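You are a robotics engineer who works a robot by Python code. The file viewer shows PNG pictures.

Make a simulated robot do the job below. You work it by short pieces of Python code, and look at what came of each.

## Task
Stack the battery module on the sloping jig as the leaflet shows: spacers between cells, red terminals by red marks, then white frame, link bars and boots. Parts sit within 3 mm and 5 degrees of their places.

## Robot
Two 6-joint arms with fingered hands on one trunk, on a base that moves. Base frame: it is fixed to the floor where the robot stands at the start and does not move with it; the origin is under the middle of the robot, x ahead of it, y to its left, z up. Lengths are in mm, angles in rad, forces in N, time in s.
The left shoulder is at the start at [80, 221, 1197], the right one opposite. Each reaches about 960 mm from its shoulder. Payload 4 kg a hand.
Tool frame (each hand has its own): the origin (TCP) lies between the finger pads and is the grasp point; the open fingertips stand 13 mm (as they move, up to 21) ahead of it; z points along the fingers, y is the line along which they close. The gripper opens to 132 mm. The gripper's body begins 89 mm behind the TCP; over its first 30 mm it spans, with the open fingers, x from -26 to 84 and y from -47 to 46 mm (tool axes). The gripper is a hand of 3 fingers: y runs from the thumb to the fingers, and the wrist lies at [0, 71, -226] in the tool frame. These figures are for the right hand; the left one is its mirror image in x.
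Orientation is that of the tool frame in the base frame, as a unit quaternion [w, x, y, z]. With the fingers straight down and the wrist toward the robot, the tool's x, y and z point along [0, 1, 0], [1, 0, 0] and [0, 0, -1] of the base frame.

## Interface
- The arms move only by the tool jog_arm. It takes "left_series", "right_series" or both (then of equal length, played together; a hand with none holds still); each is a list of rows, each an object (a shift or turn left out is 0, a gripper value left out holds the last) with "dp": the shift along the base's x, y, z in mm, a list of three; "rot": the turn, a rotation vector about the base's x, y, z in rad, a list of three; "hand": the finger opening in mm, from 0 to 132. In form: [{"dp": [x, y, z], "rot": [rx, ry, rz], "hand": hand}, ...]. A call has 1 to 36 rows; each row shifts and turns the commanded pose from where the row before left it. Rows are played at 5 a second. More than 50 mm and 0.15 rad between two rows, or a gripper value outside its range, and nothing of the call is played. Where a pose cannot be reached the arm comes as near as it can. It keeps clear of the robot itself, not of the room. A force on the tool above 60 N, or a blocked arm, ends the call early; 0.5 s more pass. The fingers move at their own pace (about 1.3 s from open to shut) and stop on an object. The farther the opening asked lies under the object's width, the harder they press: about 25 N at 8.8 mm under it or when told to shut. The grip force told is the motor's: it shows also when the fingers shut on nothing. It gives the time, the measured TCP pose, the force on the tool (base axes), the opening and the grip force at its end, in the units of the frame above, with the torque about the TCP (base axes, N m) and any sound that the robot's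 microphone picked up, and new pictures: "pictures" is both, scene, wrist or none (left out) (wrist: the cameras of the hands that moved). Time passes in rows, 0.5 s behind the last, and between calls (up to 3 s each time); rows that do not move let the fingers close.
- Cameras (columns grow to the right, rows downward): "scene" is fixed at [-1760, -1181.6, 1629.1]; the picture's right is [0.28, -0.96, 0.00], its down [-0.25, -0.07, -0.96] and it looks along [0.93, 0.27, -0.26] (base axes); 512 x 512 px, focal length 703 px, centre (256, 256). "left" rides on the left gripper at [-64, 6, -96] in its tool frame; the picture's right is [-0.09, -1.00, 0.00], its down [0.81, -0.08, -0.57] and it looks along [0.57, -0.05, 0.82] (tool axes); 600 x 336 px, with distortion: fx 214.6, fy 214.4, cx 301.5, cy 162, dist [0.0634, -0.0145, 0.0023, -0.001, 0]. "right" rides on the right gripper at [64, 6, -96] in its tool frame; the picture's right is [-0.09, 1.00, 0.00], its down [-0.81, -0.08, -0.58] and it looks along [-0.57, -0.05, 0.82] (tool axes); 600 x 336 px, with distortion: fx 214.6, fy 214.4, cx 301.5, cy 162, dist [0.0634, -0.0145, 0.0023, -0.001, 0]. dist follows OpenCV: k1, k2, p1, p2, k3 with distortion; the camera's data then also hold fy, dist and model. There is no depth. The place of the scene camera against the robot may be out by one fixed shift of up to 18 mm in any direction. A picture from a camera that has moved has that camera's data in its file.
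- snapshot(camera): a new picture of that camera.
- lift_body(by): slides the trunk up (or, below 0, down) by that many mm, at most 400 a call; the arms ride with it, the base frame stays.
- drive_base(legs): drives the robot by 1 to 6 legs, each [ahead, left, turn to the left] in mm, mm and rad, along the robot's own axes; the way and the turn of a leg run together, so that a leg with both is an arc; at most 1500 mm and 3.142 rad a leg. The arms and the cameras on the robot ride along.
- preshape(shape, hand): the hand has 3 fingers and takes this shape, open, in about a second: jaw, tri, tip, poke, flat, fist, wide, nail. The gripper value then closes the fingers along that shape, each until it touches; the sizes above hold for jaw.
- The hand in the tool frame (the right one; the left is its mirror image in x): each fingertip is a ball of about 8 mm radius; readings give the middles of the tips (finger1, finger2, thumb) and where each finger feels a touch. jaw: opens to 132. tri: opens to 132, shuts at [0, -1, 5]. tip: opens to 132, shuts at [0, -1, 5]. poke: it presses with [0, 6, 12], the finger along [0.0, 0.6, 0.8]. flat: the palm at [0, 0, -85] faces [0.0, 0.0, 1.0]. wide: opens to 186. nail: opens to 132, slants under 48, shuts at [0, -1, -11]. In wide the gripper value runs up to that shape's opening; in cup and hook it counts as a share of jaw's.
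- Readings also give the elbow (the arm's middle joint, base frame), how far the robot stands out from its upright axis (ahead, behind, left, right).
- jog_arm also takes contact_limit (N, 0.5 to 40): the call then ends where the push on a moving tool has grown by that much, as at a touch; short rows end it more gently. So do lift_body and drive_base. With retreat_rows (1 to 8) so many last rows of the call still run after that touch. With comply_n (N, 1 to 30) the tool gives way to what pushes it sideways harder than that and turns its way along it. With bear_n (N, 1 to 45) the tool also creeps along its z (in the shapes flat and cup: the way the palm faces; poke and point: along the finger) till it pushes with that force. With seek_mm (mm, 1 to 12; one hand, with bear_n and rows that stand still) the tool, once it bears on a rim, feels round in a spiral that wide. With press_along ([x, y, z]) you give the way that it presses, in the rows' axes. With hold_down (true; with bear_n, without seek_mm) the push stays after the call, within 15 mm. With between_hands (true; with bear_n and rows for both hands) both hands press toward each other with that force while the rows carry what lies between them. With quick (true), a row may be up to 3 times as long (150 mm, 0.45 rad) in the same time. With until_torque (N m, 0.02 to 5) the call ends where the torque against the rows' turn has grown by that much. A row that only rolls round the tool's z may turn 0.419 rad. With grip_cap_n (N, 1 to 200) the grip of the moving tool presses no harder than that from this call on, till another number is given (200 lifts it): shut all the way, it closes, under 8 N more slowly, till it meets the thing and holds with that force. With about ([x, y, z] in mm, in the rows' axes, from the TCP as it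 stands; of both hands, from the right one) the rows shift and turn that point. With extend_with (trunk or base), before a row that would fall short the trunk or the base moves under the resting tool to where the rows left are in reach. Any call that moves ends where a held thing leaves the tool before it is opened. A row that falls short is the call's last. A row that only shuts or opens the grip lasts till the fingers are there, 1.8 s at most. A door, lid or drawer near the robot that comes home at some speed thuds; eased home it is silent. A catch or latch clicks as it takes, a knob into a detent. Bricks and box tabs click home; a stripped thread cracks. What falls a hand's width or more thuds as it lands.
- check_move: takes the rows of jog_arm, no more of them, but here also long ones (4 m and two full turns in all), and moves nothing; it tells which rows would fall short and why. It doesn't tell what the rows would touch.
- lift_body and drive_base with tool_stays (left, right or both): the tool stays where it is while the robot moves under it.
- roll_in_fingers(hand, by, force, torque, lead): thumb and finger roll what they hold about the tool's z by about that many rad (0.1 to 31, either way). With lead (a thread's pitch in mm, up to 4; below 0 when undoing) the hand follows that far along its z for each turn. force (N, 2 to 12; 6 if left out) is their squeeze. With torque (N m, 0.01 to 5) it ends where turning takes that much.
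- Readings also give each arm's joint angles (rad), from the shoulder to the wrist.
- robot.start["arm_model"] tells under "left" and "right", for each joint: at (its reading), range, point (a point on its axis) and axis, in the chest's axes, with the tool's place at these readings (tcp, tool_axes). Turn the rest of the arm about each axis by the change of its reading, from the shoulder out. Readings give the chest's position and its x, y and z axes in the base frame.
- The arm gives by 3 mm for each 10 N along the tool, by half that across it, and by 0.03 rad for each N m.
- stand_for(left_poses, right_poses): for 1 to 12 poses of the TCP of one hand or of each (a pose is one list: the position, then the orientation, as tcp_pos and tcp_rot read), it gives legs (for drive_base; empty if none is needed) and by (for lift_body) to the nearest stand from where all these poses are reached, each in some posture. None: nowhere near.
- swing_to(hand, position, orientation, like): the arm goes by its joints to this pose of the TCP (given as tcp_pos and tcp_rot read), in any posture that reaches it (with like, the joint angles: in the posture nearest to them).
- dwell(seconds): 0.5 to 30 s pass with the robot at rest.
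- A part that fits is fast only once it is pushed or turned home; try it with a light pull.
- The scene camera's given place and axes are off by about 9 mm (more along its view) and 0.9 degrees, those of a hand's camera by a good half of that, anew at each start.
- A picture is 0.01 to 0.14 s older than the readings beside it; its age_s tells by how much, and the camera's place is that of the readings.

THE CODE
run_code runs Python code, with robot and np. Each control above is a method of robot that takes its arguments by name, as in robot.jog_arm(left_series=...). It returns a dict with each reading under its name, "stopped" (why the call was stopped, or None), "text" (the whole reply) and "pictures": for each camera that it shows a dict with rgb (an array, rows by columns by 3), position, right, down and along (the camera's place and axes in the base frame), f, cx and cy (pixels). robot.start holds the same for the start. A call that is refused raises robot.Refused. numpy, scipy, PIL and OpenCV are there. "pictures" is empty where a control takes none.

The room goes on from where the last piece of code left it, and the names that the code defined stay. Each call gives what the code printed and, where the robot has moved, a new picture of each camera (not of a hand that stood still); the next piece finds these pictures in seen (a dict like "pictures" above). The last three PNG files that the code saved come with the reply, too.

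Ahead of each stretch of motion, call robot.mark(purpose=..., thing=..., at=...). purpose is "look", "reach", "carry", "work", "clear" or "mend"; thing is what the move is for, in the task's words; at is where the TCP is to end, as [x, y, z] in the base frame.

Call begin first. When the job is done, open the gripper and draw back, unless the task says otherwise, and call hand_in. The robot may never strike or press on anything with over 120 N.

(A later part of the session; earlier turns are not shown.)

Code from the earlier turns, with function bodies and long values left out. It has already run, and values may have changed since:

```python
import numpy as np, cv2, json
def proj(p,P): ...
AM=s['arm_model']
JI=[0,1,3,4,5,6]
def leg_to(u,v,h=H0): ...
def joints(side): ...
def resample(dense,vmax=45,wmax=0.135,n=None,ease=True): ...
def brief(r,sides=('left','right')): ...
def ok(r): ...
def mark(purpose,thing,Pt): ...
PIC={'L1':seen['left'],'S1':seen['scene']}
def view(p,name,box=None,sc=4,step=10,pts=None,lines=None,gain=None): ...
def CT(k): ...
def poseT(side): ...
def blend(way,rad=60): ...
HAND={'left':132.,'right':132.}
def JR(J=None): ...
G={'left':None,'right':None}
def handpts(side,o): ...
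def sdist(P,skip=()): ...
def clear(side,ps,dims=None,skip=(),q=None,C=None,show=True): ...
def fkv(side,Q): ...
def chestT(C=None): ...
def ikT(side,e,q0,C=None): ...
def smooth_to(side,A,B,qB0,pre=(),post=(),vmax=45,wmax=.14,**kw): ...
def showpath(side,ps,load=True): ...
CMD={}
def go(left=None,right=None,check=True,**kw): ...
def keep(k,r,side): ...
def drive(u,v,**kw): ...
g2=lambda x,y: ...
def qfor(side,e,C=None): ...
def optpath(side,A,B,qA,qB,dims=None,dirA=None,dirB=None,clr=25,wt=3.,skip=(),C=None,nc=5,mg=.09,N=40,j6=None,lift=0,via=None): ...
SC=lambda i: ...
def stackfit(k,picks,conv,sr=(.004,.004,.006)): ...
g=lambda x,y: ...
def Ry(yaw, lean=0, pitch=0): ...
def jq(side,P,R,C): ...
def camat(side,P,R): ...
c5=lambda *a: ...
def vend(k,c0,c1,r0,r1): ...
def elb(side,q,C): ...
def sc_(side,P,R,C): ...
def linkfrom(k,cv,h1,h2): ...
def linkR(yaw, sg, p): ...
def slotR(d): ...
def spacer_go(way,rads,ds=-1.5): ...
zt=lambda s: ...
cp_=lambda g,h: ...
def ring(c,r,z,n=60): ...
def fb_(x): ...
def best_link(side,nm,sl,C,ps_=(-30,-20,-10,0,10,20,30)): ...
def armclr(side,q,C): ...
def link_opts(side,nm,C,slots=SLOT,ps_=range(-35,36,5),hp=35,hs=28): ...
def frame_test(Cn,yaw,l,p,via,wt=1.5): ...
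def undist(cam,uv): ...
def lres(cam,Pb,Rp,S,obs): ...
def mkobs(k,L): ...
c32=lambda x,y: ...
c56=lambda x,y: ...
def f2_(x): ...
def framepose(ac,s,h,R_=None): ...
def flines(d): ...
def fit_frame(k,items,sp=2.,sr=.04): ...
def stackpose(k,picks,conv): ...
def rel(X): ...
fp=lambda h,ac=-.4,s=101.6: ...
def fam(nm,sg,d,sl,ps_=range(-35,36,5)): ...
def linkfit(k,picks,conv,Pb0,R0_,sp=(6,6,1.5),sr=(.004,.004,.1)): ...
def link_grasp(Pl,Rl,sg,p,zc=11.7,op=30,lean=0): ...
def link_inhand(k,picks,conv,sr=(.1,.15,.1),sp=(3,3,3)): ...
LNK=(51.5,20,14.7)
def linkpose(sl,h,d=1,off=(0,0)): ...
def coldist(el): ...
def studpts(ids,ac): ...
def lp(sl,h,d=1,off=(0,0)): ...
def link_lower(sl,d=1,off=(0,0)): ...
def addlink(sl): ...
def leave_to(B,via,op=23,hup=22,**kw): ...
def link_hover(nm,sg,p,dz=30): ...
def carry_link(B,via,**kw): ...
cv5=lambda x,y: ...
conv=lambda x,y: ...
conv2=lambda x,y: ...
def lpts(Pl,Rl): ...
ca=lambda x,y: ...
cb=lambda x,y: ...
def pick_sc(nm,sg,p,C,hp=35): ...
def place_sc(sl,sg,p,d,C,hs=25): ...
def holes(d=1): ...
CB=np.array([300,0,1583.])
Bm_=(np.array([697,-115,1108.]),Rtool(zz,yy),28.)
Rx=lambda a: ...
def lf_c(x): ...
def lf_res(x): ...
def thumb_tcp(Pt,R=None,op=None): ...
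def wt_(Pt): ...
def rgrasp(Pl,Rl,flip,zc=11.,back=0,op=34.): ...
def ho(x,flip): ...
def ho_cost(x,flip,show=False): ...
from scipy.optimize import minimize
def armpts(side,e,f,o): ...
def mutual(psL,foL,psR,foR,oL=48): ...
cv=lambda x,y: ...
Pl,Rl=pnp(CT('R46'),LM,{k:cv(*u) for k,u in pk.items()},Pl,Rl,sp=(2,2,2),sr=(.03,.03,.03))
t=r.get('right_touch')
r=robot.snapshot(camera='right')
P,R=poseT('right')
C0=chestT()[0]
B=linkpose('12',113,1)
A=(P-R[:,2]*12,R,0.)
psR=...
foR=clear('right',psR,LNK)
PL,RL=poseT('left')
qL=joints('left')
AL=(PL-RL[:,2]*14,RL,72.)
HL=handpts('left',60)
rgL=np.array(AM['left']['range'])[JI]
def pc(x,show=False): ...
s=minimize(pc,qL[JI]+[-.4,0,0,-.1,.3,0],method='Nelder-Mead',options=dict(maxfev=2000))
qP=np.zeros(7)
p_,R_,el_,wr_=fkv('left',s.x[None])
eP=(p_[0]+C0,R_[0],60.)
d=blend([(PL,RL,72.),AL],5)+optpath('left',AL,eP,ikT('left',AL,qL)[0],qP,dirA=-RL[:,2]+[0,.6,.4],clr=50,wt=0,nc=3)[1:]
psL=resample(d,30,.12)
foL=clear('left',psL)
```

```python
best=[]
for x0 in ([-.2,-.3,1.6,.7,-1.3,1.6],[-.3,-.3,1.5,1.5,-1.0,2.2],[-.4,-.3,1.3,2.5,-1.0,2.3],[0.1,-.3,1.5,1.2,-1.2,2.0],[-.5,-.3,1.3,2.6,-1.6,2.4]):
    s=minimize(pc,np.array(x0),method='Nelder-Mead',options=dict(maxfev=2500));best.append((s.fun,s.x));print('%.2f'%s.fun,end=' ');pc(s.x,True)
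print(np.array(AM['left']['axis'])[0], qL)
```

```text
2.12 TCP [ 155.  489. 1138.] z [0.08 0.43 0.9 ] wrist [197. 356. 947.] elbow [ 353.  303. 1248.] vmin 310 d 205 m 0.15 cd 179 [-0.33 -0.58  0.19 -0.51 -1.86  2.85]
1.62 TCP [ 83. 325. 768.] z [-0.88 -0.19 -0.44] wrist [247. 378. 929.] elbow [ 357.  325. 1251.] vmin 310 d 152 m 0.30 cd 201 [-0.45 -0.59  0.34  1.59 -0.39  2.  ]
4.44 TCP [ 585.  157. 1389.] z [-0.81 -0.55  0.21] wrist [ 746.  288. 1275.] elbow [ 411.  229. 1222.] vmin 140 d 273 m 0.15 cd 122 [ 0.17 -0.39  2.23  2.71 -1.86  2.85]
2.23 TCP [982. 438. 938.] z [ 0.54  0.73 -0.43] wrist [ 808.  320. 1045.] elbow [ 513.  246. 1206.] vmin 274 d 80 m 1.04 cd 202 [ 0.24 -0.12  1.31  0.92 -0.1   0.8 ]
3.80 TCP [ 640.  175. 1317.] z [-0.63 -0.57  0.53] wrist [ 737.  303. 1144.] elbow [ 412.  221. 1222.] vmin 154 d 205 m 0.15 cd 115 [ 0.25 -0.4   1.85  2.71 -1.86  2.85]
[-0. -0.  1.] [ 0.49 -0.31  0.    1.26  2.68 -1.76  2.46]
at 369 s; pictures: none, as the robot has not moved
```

```python
s=minimize(pc,np.array([1.1,-.1,1.3,2.6,-1.6,2.46]),method='Nelder-Mead',options=dict(maxfev=2500));print('%.2f'%s.fun,end=' ');pc(s.x,True)
qP=np.zeros(7);qP[JI]=s.x
p_,R_,el_,wr_=fkv('left',s.x[None]);eP=(p_[0]+C0,R_[0],60.)
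d=blend([(PL,RL,72.),AL],5)+optpath('left',AL,eP,ikT('left',AL,qL)[0],qP,dirA=-RL[:,2]+[0,.6,.4],clr=50,wt=0,nc=3)[1:]
psL=resample(d,30,.12);showpath('left',psL,False);foL=clear('left',psL)
print(mutual(psL,foL,psR,foR,72))
```

```text
0.34 TCP [ 854.  353. 1214.] z [ 0.36 -0.59  0.73] wrist [ 732.  433. 1028.] elbow [ 510.  240. 1206.] vmin 310 d 103 m 0.15 cd 196 [ 0.72 -0.13  1.27  2.71 -1.42  2.54]
742,217,1166 t134; 750,241,1167 t135; 766,261,1173 t135; 782,279,1182 t136; 800,297,1190 t136; 816,315,1197 t136; 833,334,1205 t137; 846,348,1210 t137; 852,354,1213 t137
left rows 9 worst margin (np.float64(0.15), 7) maxerr 0.0 q end [ 0.72 -0.13  0.    1.27  2.71 -1.42  2.54] elbow [ 509.  240. 1206.] min elbow z 1206
h71:rack m0.21 | h69:rack m0.22 | h79:rack m0.21 | h91:rack m0.20 | h104:rack m0.19 | h116:rack m0.18 | h129:rack m0.16 | h136:table m0.15 | h139:table m0.15
[30, 38, 45, 80, 126, 126, 126, 111, 86, 62, 46, 39]
at 369 s; pictures: none, as the robot has not moved
```

```python
mark('carry','link bar 1-2',B[0])
r=go(left=psL,right=psR,pictures='wrist');keep('R48',r,'right')
print([l for l in r['text'].split('\n') if 'right_fingertips' in l or 'heard' in l])
view(PIC['R48'],'a.png',(255,70,365,190),9,10)
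view(PIC['R48'],'b.png',(220,0,500,220),5,20)
```

```text
left T [ 851.2  353.7 1212.1] z [0.353, -0.584, 0.731] y [-0.591, -0.745, -0.31] F [ 0.8 -0.4  0.1] open 59.7 grip 0.0 q [ 0.72 -0.13  0.    1.26  2.72 -1.44  2.54] touch None
right T [ 633.4   47.3 1009.3] z [-0.008, -0.289, -0.957] y [-1.0, 0.02, 0.003] F [-0.2 -0.6 -0.1] open 12.0 grip 3.9 q [-1.43 -0.19  0.    1.92 -0.76 -1.83 -1.96] touch [[6.9, 12.4, 6.3], [-5.9, 12.0, 5.4], [-0.7, -9.6, 4.0]]
t 371.7 base [366.5, -242.7, -0.65] chest [366.6, -246.6, 1582.7] stopped None
  >> left joints allow a turn about the tool's z of: [0.175, -0.349]
  >> right joints allow a turn about the tool's z of: [0.175, -1.047]
  >> stops so far: 1
  err left [-1.4 -1.  -1.7] [-0.2  -0.34 -0.11]
  err right [ 0.5 -1.1 -0. ] [-0.03 -0.18 -0.09]
['right_fingertips: [[12.7, 15.2, 6.5], [-11.4, 14.5, 5.7], [0.2, -15.8, 3.9]]']
at 372 s; pictures: scene, right, left, a.png, b.png
```

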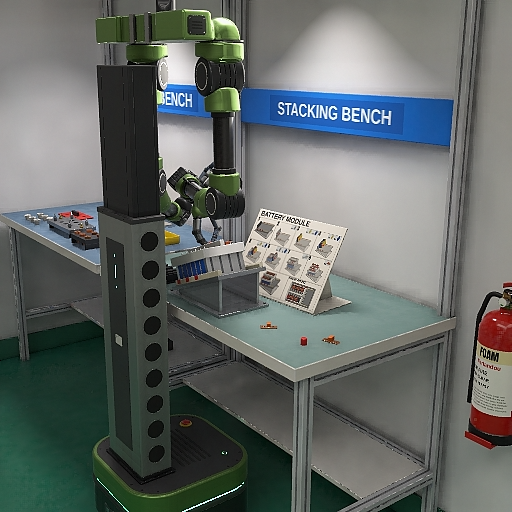

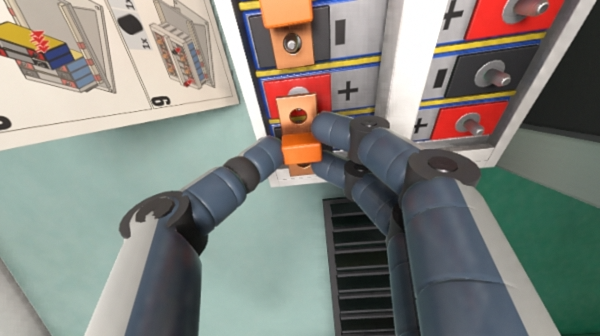

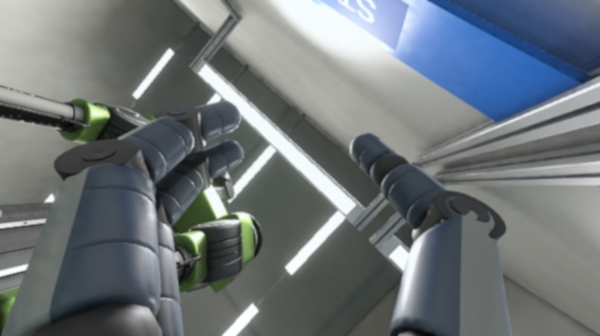

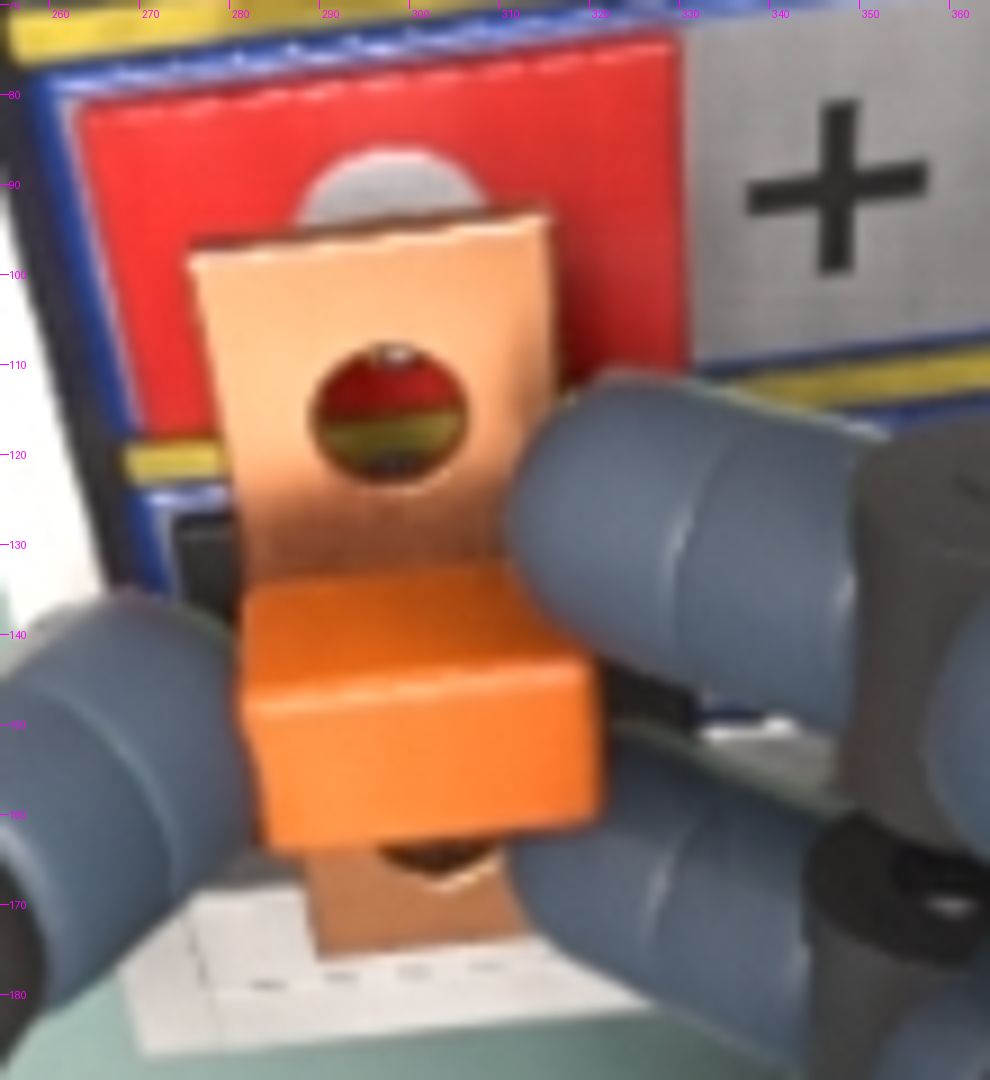

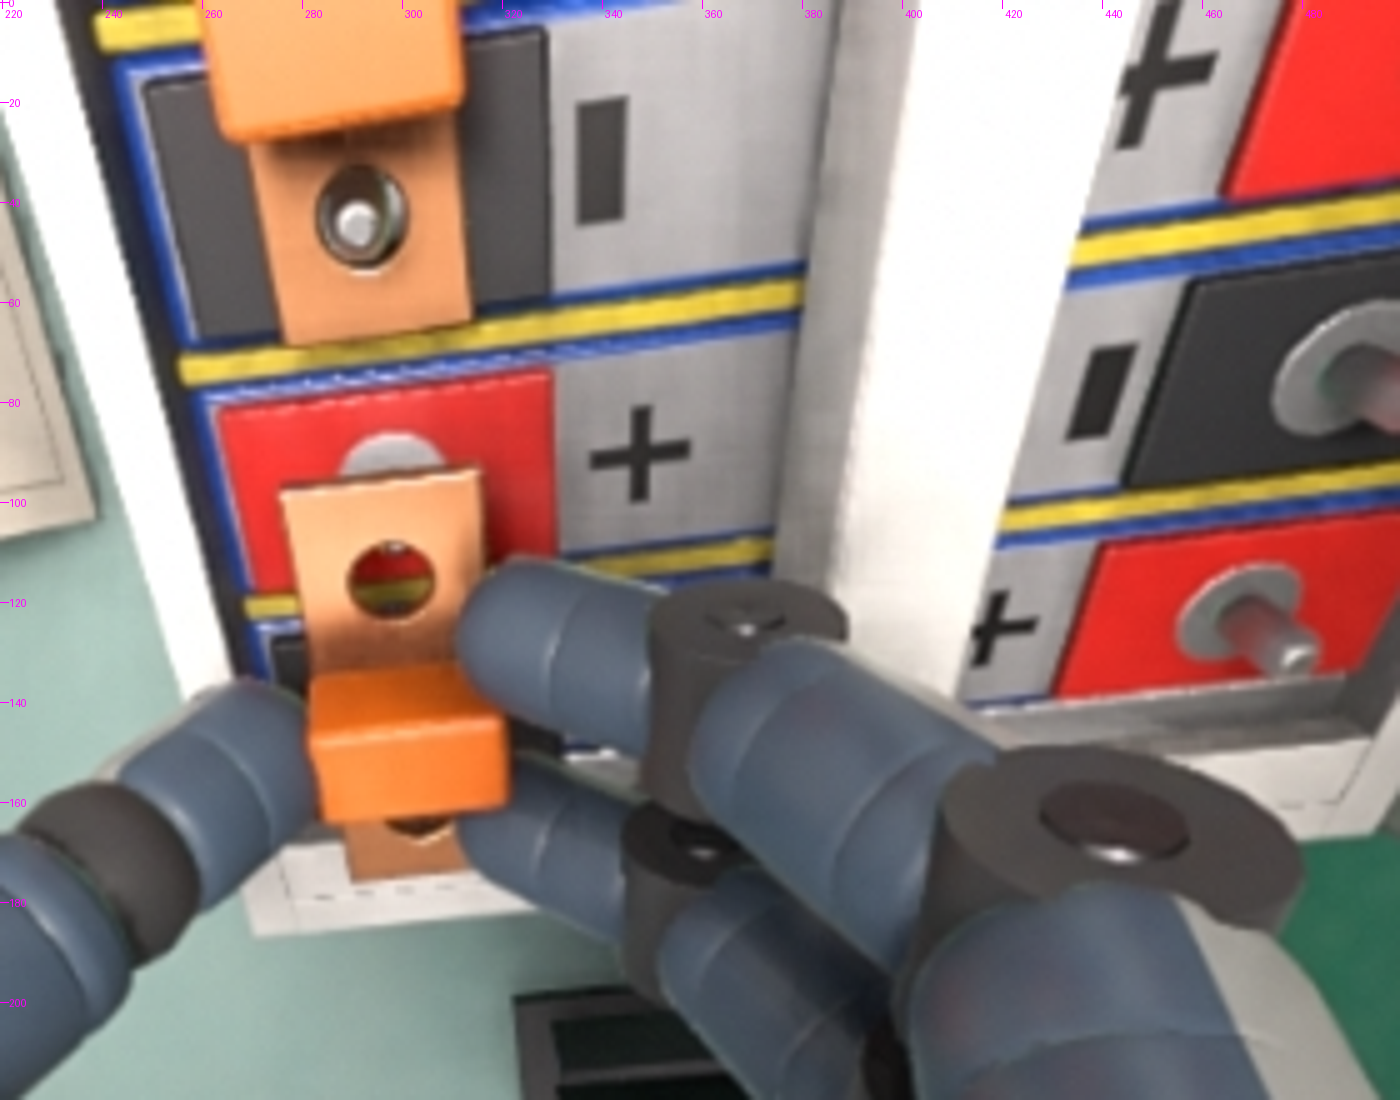

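```python
cv=lambda x,y:(x/9+254.5,y/9+69.5)
link_inhand('R48',{'c+l':(188,260),'c+r':(550,217),'h+':(390,415),'b+l':(245,592),'t+l':(242,703),'t+r':(597,660),'t-l':(268,853),'t-r':(603,822),'c-l':(318,960)},cv,sr=(.05,.05,.08),sp=(2,2,1.5))
PS,RS=stackpose('R48',{'3minus':(601,161),'2plus':(640,454),'1pr':(1238,613),'2rir':(553,368),'2minus':(1101,392),'3plus':(1150,76)},conv2)
holes(1)
cam=CT('R48')
for i in (2,3):
    u=np.array(proj(cam,PS+RS@[52.5,-SC(i),13.9])).ravel();print(i,(u-[254.5,69.5])*9,(u-[219.5,-.5])*5)
```

```text
pnp shift [0.05 0.06 0.34] rot deg [0.55 0.43 0.08] rms px 0.42
in tool [ 0.83  1.22 15.08] long axis [ 1.   -0.02 -0.06] normal [-0.06  0.02 -1.  ]
pnp shift [ 1.85 -0.47  2.88] rot deg [-0.32 -0.01  0.1 ] rms px 0.33
holes (bottom) [[52.7, 55.3, 21.1], [52.8, 25.3, 21.4]] link roll/pitch/yaw [ 0.8  0.7 -0.2]
2 [389.99 331.74] [391.66 534.3 ]
3 [ 317.87 -232.07] [351.6  221.07]
at 372 s; pictures: none, as the robot has not moved
```

```python
ps=link_lower('12',1,off=(-.2,.3))
mark('carry','link bar 1-2',ps[-1][0])
showpath('right',ps)
r=go(right=ps,contact_limit=4,comply_n=1.5,pictures='wrist')
keep('R49',r,'right')
holes(1)
print([l for l in r['text'].split('\n') if 'right_fingertips' in l])
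view(PIC['R49'],'a.png',(255,70,365,190),9,10)
```

```text
634,47,1007 t21; 634,46,1005 t21; 634,45,1002 t21; 634,44,999 t21; 634,43,997 t21; 634,42,994 t21; 634,41,991 t21; 634,40,989 t21
right T [632.7  40.3 990.7] z [-0.025, -0.298, -0.954] y [-0.999, 0.027, 0.018] F [-0.7  1.4  1.3] open 12.8 grip 4.1 q [-1.41 -0.2   0.    1.88 -0.74 -1.8  -1.94] touch [[7.2, 12.0, 7.0], [-5.8, 11.7, 5.3], [-0.1, -8.7, 3.8]]
t 373.8 base [366.5, -242.6, -0.65] chest [366.4, -246.6, 1583.5] stopped stopped in row 8 (right hand): the force on the tool changed by as much as was asked; the commanded pose now lies on the row's line, as far along as the tool got
  >> right joints allow a turn about the tool's z of: [0.349, -1.047]
  >> stops so far: 1
  >> stopped in row 8 (right hand): the force on the tool changed by as much as was asked; the commanded pose now lies on the row's line, as far along as the tool got
holes (bottom) [[51.2, 56.3, 2.1], [51.2, 26.3, 2.2]] link roll/pitch/yaw [-0.2  0.2 -0.1]
['right_fingertips: [[12.9, 15.8, 5.2], [-12.4, 12.3, 6.1], [0.2, -15.8, 3.9]]']
at 374 s; pictures: scene, right, a.png
```

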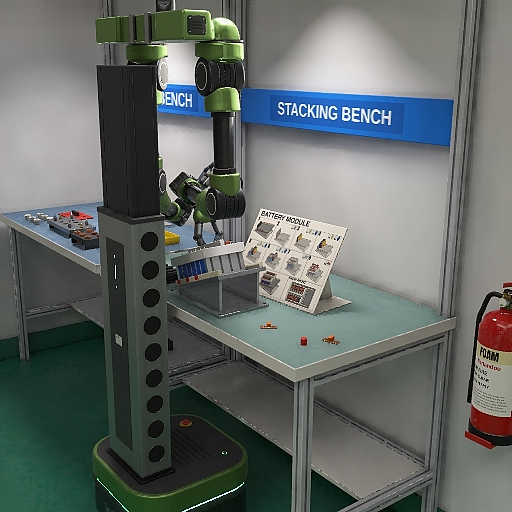

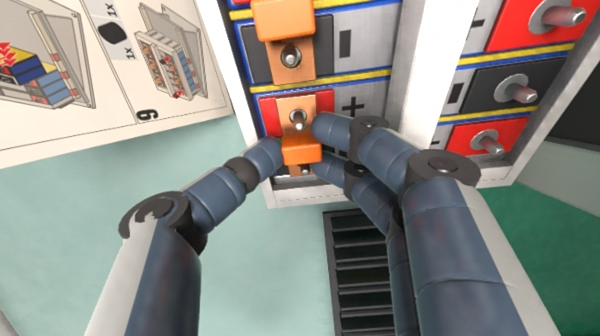

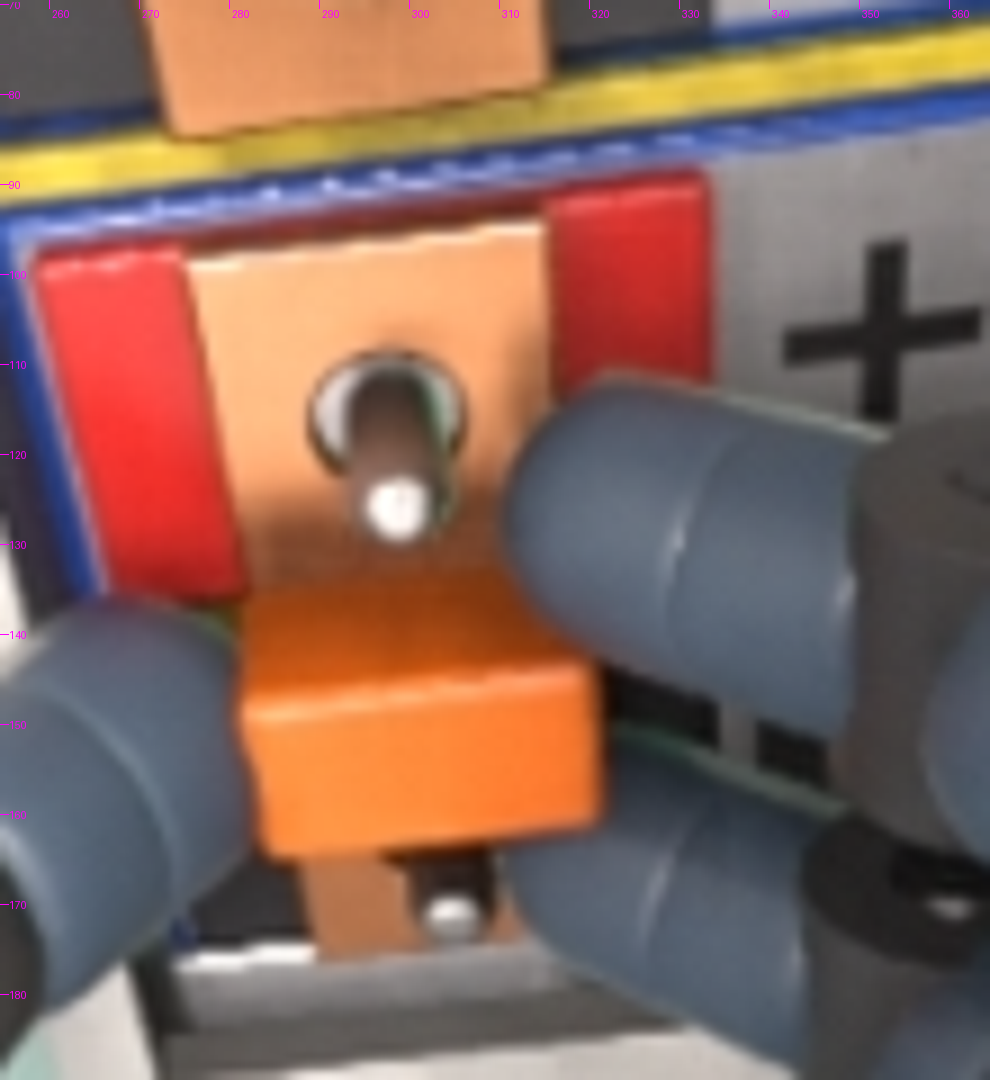

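```python
def release_link(k,side_sign=1):
    CMD.pop('right',None);P,R=poseT('right');M=JR()
    P1=P+R[:,1]*3*side_sign+M[:,2]*1.2
    r=go(right=[(P,R,22.),(P1,R,29.),(P1,R,29.)],grip_cap_n=15,pictures='wrist');keep(k,r,'right')
    print([l for l in r['text'].split('\n') if 'right_fingertips' in l or 'right_touch' in l])
    view(PIC[k],'a.png',(235,70,385,190),7,10);return r
mark('clear','link bar 1-2',poseT('right')[0])
r=release_link('R50')
```

```text
right T [630.7  40.3 993.3] z [-0.023, -0.299, -0.954] y [-1.0, 0.025, 0.016] F [1.3 1.6 1.7] open 34.9 grip 13.5 q [-1.42 -0.2   0.    1.89 -0.74 -1.81 -1.94] touch [[11.6, 42.5, -3.7], None, [5.1, -30.4, 13.8]]
t 375.7 base [366.5, -242.7, -0.65] chest [366.7, -246.8, 1583.6] stopped None
  >> right joints allow a turn about the tool's z of: [0.349, -1.047]
  >> stops so far: 1
  err right [ 0.1 -2.2 -0.3] [-0.05 -0.08 -0.04]
['right_fingertips: [[12.3, 21.2, 4.7], [-11.8, 21.7, 4.8], [0.0, -28.0, 4.2]]', 'right_touch: [[11.6, 42.5, -3.7], -, [5.1, -30.4, 13.8]]']
at 376 s; pictures: scene, right, a.png
```

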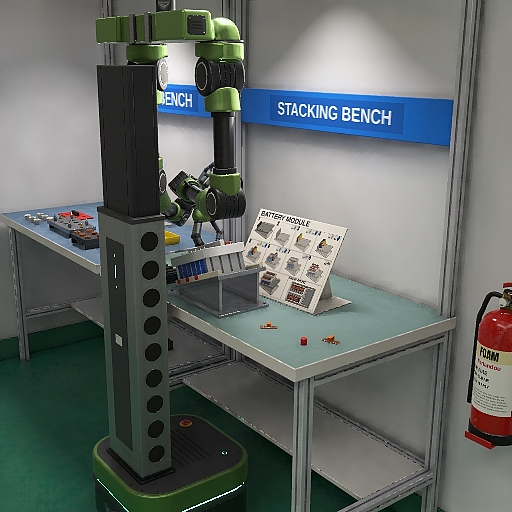

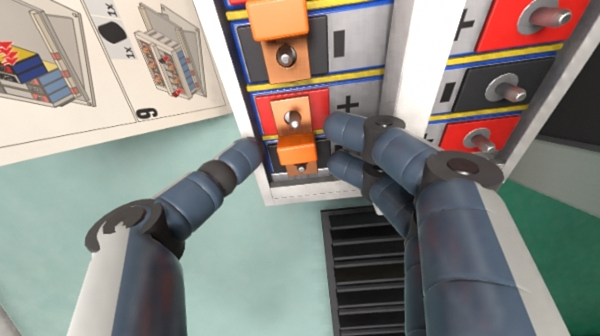

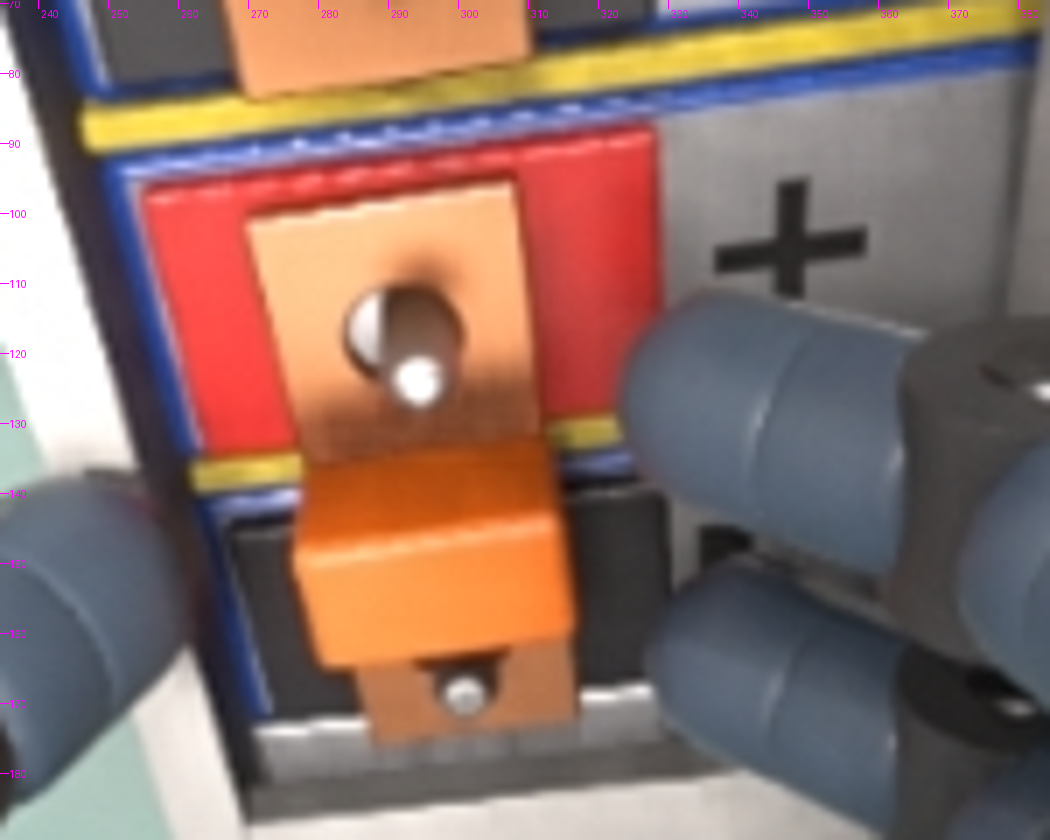

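```python
addlink('12')
CMD.pop('right',None);P,R=poseT('right');M=JR();HAND['right']=29.
ps=resample(blend([(P,R,29.),(P+M@[1.5,0,26],R,29.)],8),10,.08,ease=True)
mark('clear','link bar 1-2',ps[-1][0])
r=go(right=ps,pictures='wrist');keep('R51',r,'right')
print([l for l in r['text'].split('\n') if 'right_fingertips' in l or 'right_touch' in l])
view(PIC['R51'],'a.png',(220,0,500,220),5,20)
```

```text
right T [630.6  40.5 995.2] z [-0.022, -0.297, -0.955] y [-1.0, 0.026, 0.015] F [0.9 1.2 4.2] open 28.5 grip 0.1 q [-1.42 -0.2   0.    1.89 -0.74 -1.81 -1.94] touch [[11.8, 43.7, -4.4], None, [4.9, -26.1, 14.5]]
t 376.5 base [366.5, -242.7, -0.65] chest [366.2, -246.3, 1583.7] stopped stopped in row 2 (right hand): the held thing left the tool; the commanded pose is now the measured one
  >> right joints allow a turn about the tool's z of: [0.349, -1.047]
  >> stops so far: 1
  >> stopped in row 2 (right hand): the held thing left the tool; the commanded pose is now the measured one
['right_fingertips: [[12.3, 21.2, 4.7], [-11.8, 24.3, 6.5], [0.5, -23.5, 4.5]]', 'right_touch: [[11.8, 43.7, -4.4], -, [4.9, -26.1, 14.5]]']
at 376 s; pictures: scene, right, a.png
```

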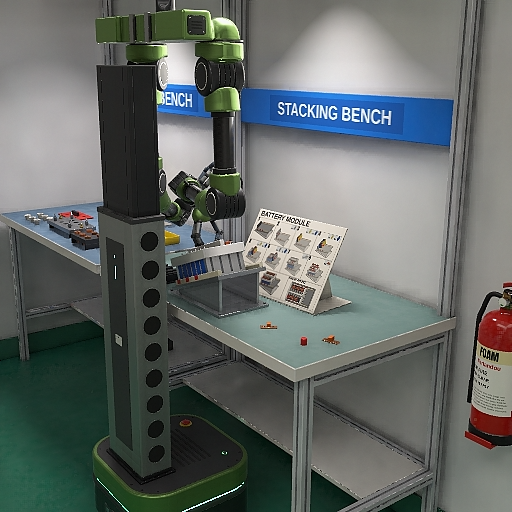

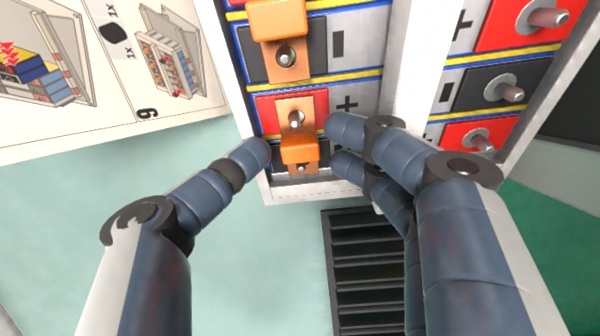

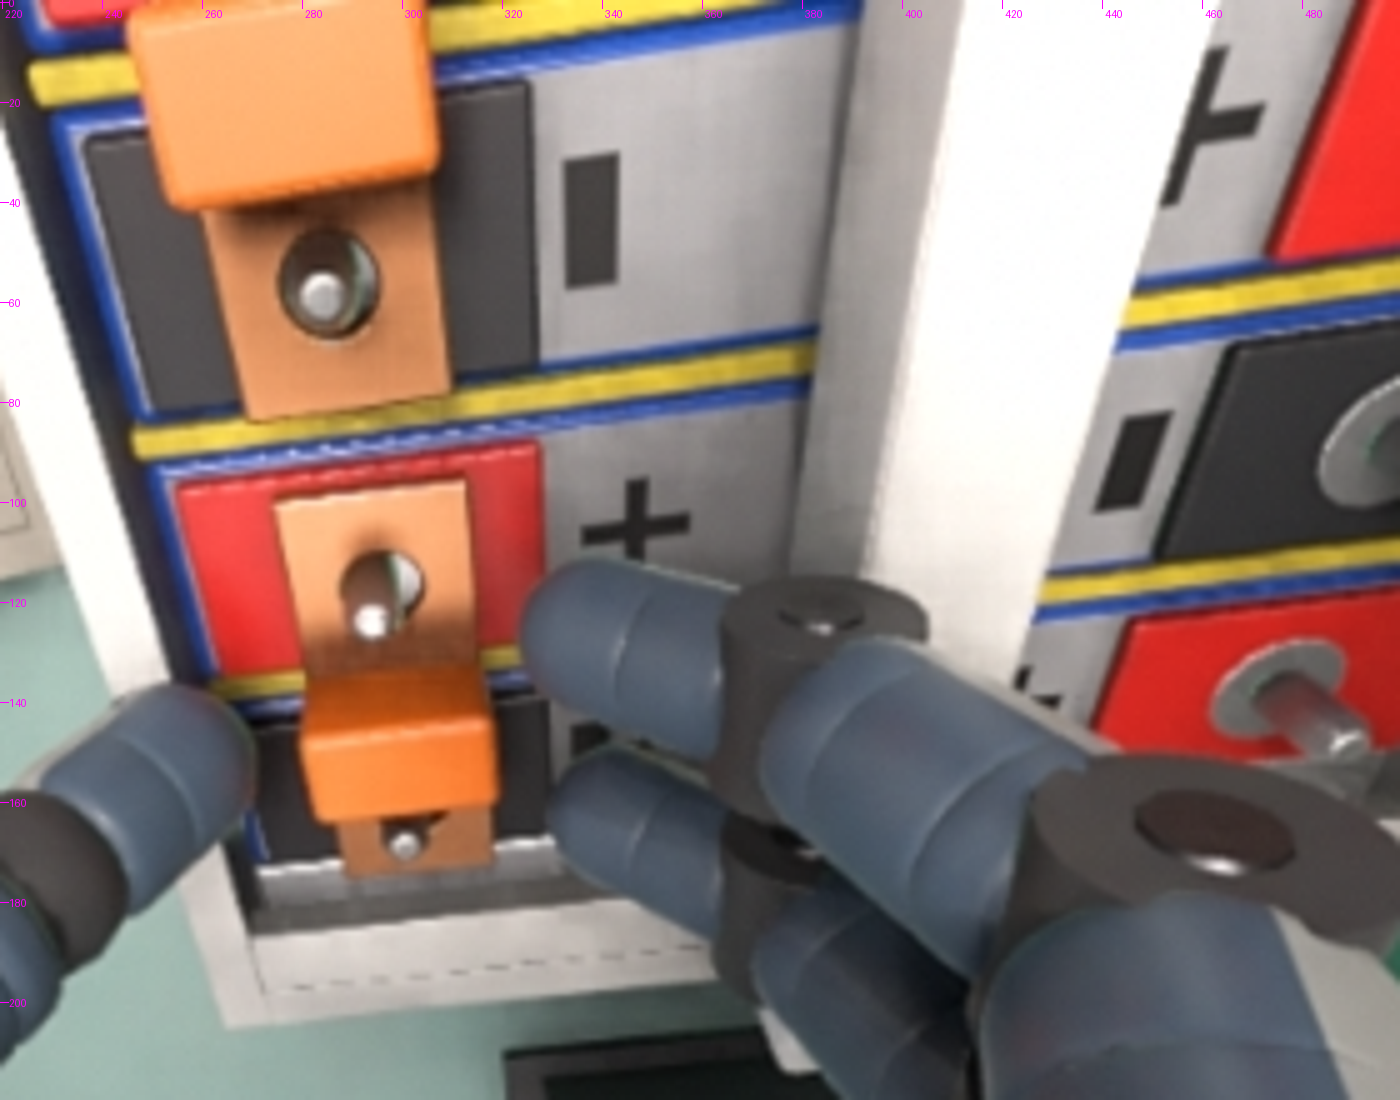

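```python
CMD.pop('right',None);P,R=poseT('right')
ps=[(P+M@[.3,0,3],R,None),(P+M@[.8,0,6.5],R,None),(P+M@[1,0,9],R,None)]
mark('clear','link bar 1-2',ps[-1][0])
r=go(right=ps,pictures='wrist');keep('R52',r,'right')
print([l for l in r['text'].split('\n') if 'right_fingertips' in l or 'right_touch' in l])
view(PIC['R52'],'a.png',(220,0,500,220),5,20)
```

```text
right T [ 631.6   45.2 1001.6] z [-0.025, -0.298, -0.954] y [-0.999, 0.027, 0.018] F [-1.  -0.8 -0.2] open 28.5 grip 0.0 q [-1.42 -0.19  0.    1.9  -0.74 -1.83 -1.96] touch None
t 377.5 base [366.4, -242.7, -0.65] chest [366.5, -246.8, 1583.5] stopped None
  >> right joints allow a turn about the tool's z of: [0.175, -1.047]
  >> stops so far: 1
  err right [ 0.9  0.5 -2.4] [-0.    0.03 -0.16]
['right_fingertips: [[11.5, 23.2, 4.8], [-12.8, 22.1, 5.8], [-0.2, -22.9, 3.2]]']
at 378 s; pictures: scene, right, a.png
```

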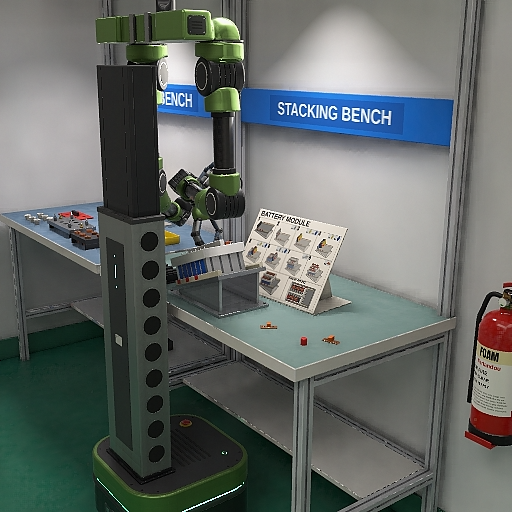

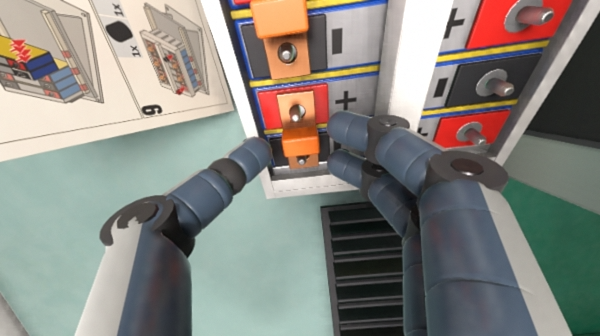

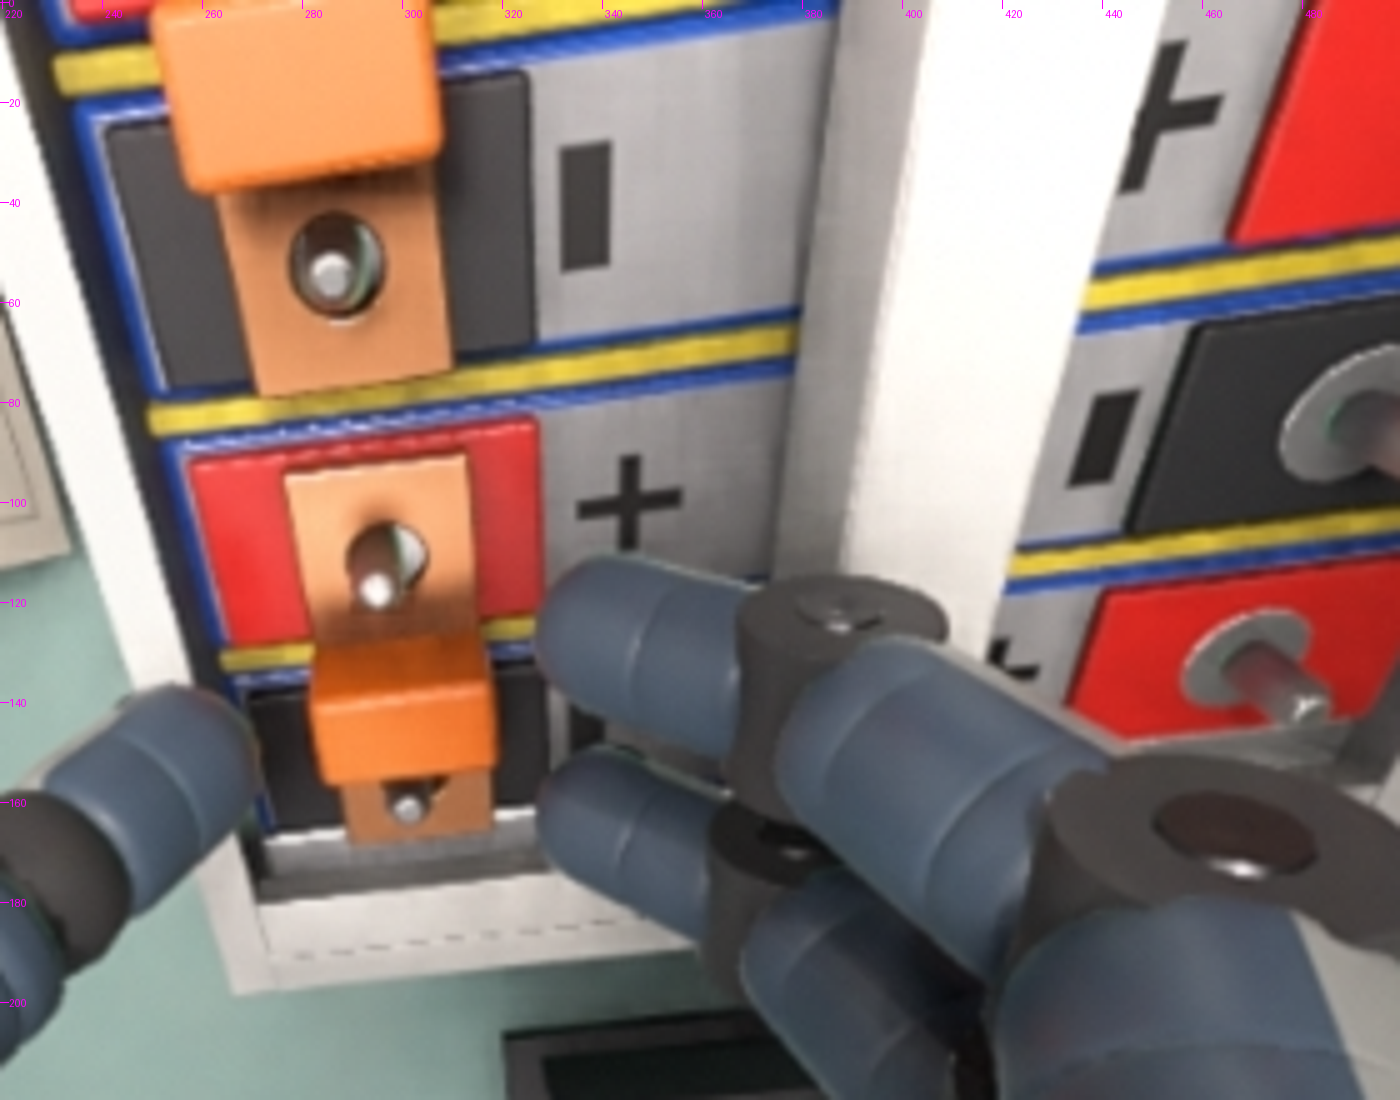

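```python
CMD.pop('right',None);P,R=poseT('right');C0=chestT()[0];HAND['right']=29.
Bm_=(Bm_[0],Bm_[1],32.)
A=(P+M@[0,0,12],R,29.)
d=blend([(P,R,29.),A],5)+optpath('right',A,Bm_,ikT('right',A,joints('right'))[0],qfor('right',Bm_),dirA=M@[0,.3,1],dirB=[.2,-1,.1],clr=32,wt=.15,nc=4)[1:]
ps=resample(d,42,.14)
showpath('right',ps,False);fo=clear('right',ps)
PL,RL=poseT('left');sh=C0-CB;sh[2]=0
for f in np.linspace(0,1,4):
    H=handpts('right',32);dd,w=sdist(Bm_[0]-sh*f+H[:,:3]@Bm_[1].T,());dd-=H[:,3]
    H=handpts('left',60);d2,w2=sdist(PL-sh*f+H[:,:3]@RL.T,());d2-=H[:,3]
    print(round(dd.min()),w[dd.argmin()],round(d2.min()),w2[d2.argmin()])
print(leg_to(300,0))
```

```text
630,49,1015 t17; 633,37,1031 t13; 642,12,1049 t10; 658,-17,1064 t8; 674,-47,1079 t7; 686,-77,1097 t7; 694,-102,1106 t6; 697,-115,1107 t6
right rows 8 worst margin (np.float64(0.09), 2) maxerr 0.0 q end [-0.9  -0.54  0.    2.46 -0.83 -1.84 -1.79] elbow [ 421. -320. 1242.] min elbow z 1208
h17:lk12 m0.15 | h25:barS m0.11 | h31:lk34 m0.09 | h37:studs m0.10 | h39:lk56 m0.11 | h52:lk56 m0.10 | h58:frameS m0.12 | h56:frameS m0.10
57 frameS 137 table
50 barS 116 rack
38 barS 102 rack
44 barS 101 rack
[-138.50659818636146, -30.007850801724345, -0.0040000000000000036]
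at 378 s; pictures: none, as the robot has not moved
```

```python
mark('clear','link bar 1-2',Bm_[0])
r=go(right=ps,pictures='wrist');keep('R53',r,'right')
if ok(r) and 'heard' not in r['text']:
    mark('reach','link bar',Bm_[0]-sh)
    r=drive(300,0)
    r=robot.snapshot(camera='right');keep('R54',r,'right')
    print(chestT())
    view(PIC['R54'],'a.png',(0,0,600,336),2.4,50) if False else view(PIC['R54'],'a.png',(100,0,500,300),3,20)
view(PIC['R53'],'b.png',(330,0,600,200),5,20)
```

```text
right T [ 697.6 -119.6 1108.7] z [0.078, -0.058, -0.995] y [-0.758, 0.645, -0.097] F [-0.2  0.5 -0.5] open 30.5 grip 0.2 q [-0.9  -0.55  0.    2.47 -0.84 -1.84 -1.8 ] touch None
t 379.7 base [366.4, -242.6, -0.65] chest [366.6, -247.5, 1584.4] stopped None
  >> right joints allow a turn about the tool's z of: [0.175, -0.873]
  >> stops so far: 1
  err right [ 0.2 -3.9  0.8] [0.05 0.12 0.21]
left T [ 717.5  322.7 1213.2] z [0.353, -0.585, 0.73] y [-0.596, -0.742, -0.307] F [ 0.9 -0.2 -0.6] open 59.7 grip 0.1 q [ 0.72 -0.13  0.    1.26  2.72 -1.44  2.54] touch None
right T [ 561.1 -148.  1107.8] z [0.079, -0.063, -0.995] y [-0.754, 0.649, -0.101] F [-0.4  0.1 -0.5] open 30.5 grip 0.1 q [-0.91 -0.55  0.    2.47 -0.84 -1.84 -1.8 ] touch None
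t 381.9 base [236.9, -189.2, -0.652] chest [240.6, -188.1, 1584.2] stopped None
  >> stops so far: 1
(array([ 305.39,   -2.91, 1584.2 ]), array([[ 1., -0.,  0.],
       [ 0.,  1.,  0.],
       [ 0.,  0.,  1.]]))
at 382 s; pictures: scene, right, left, a.png, b.png
```

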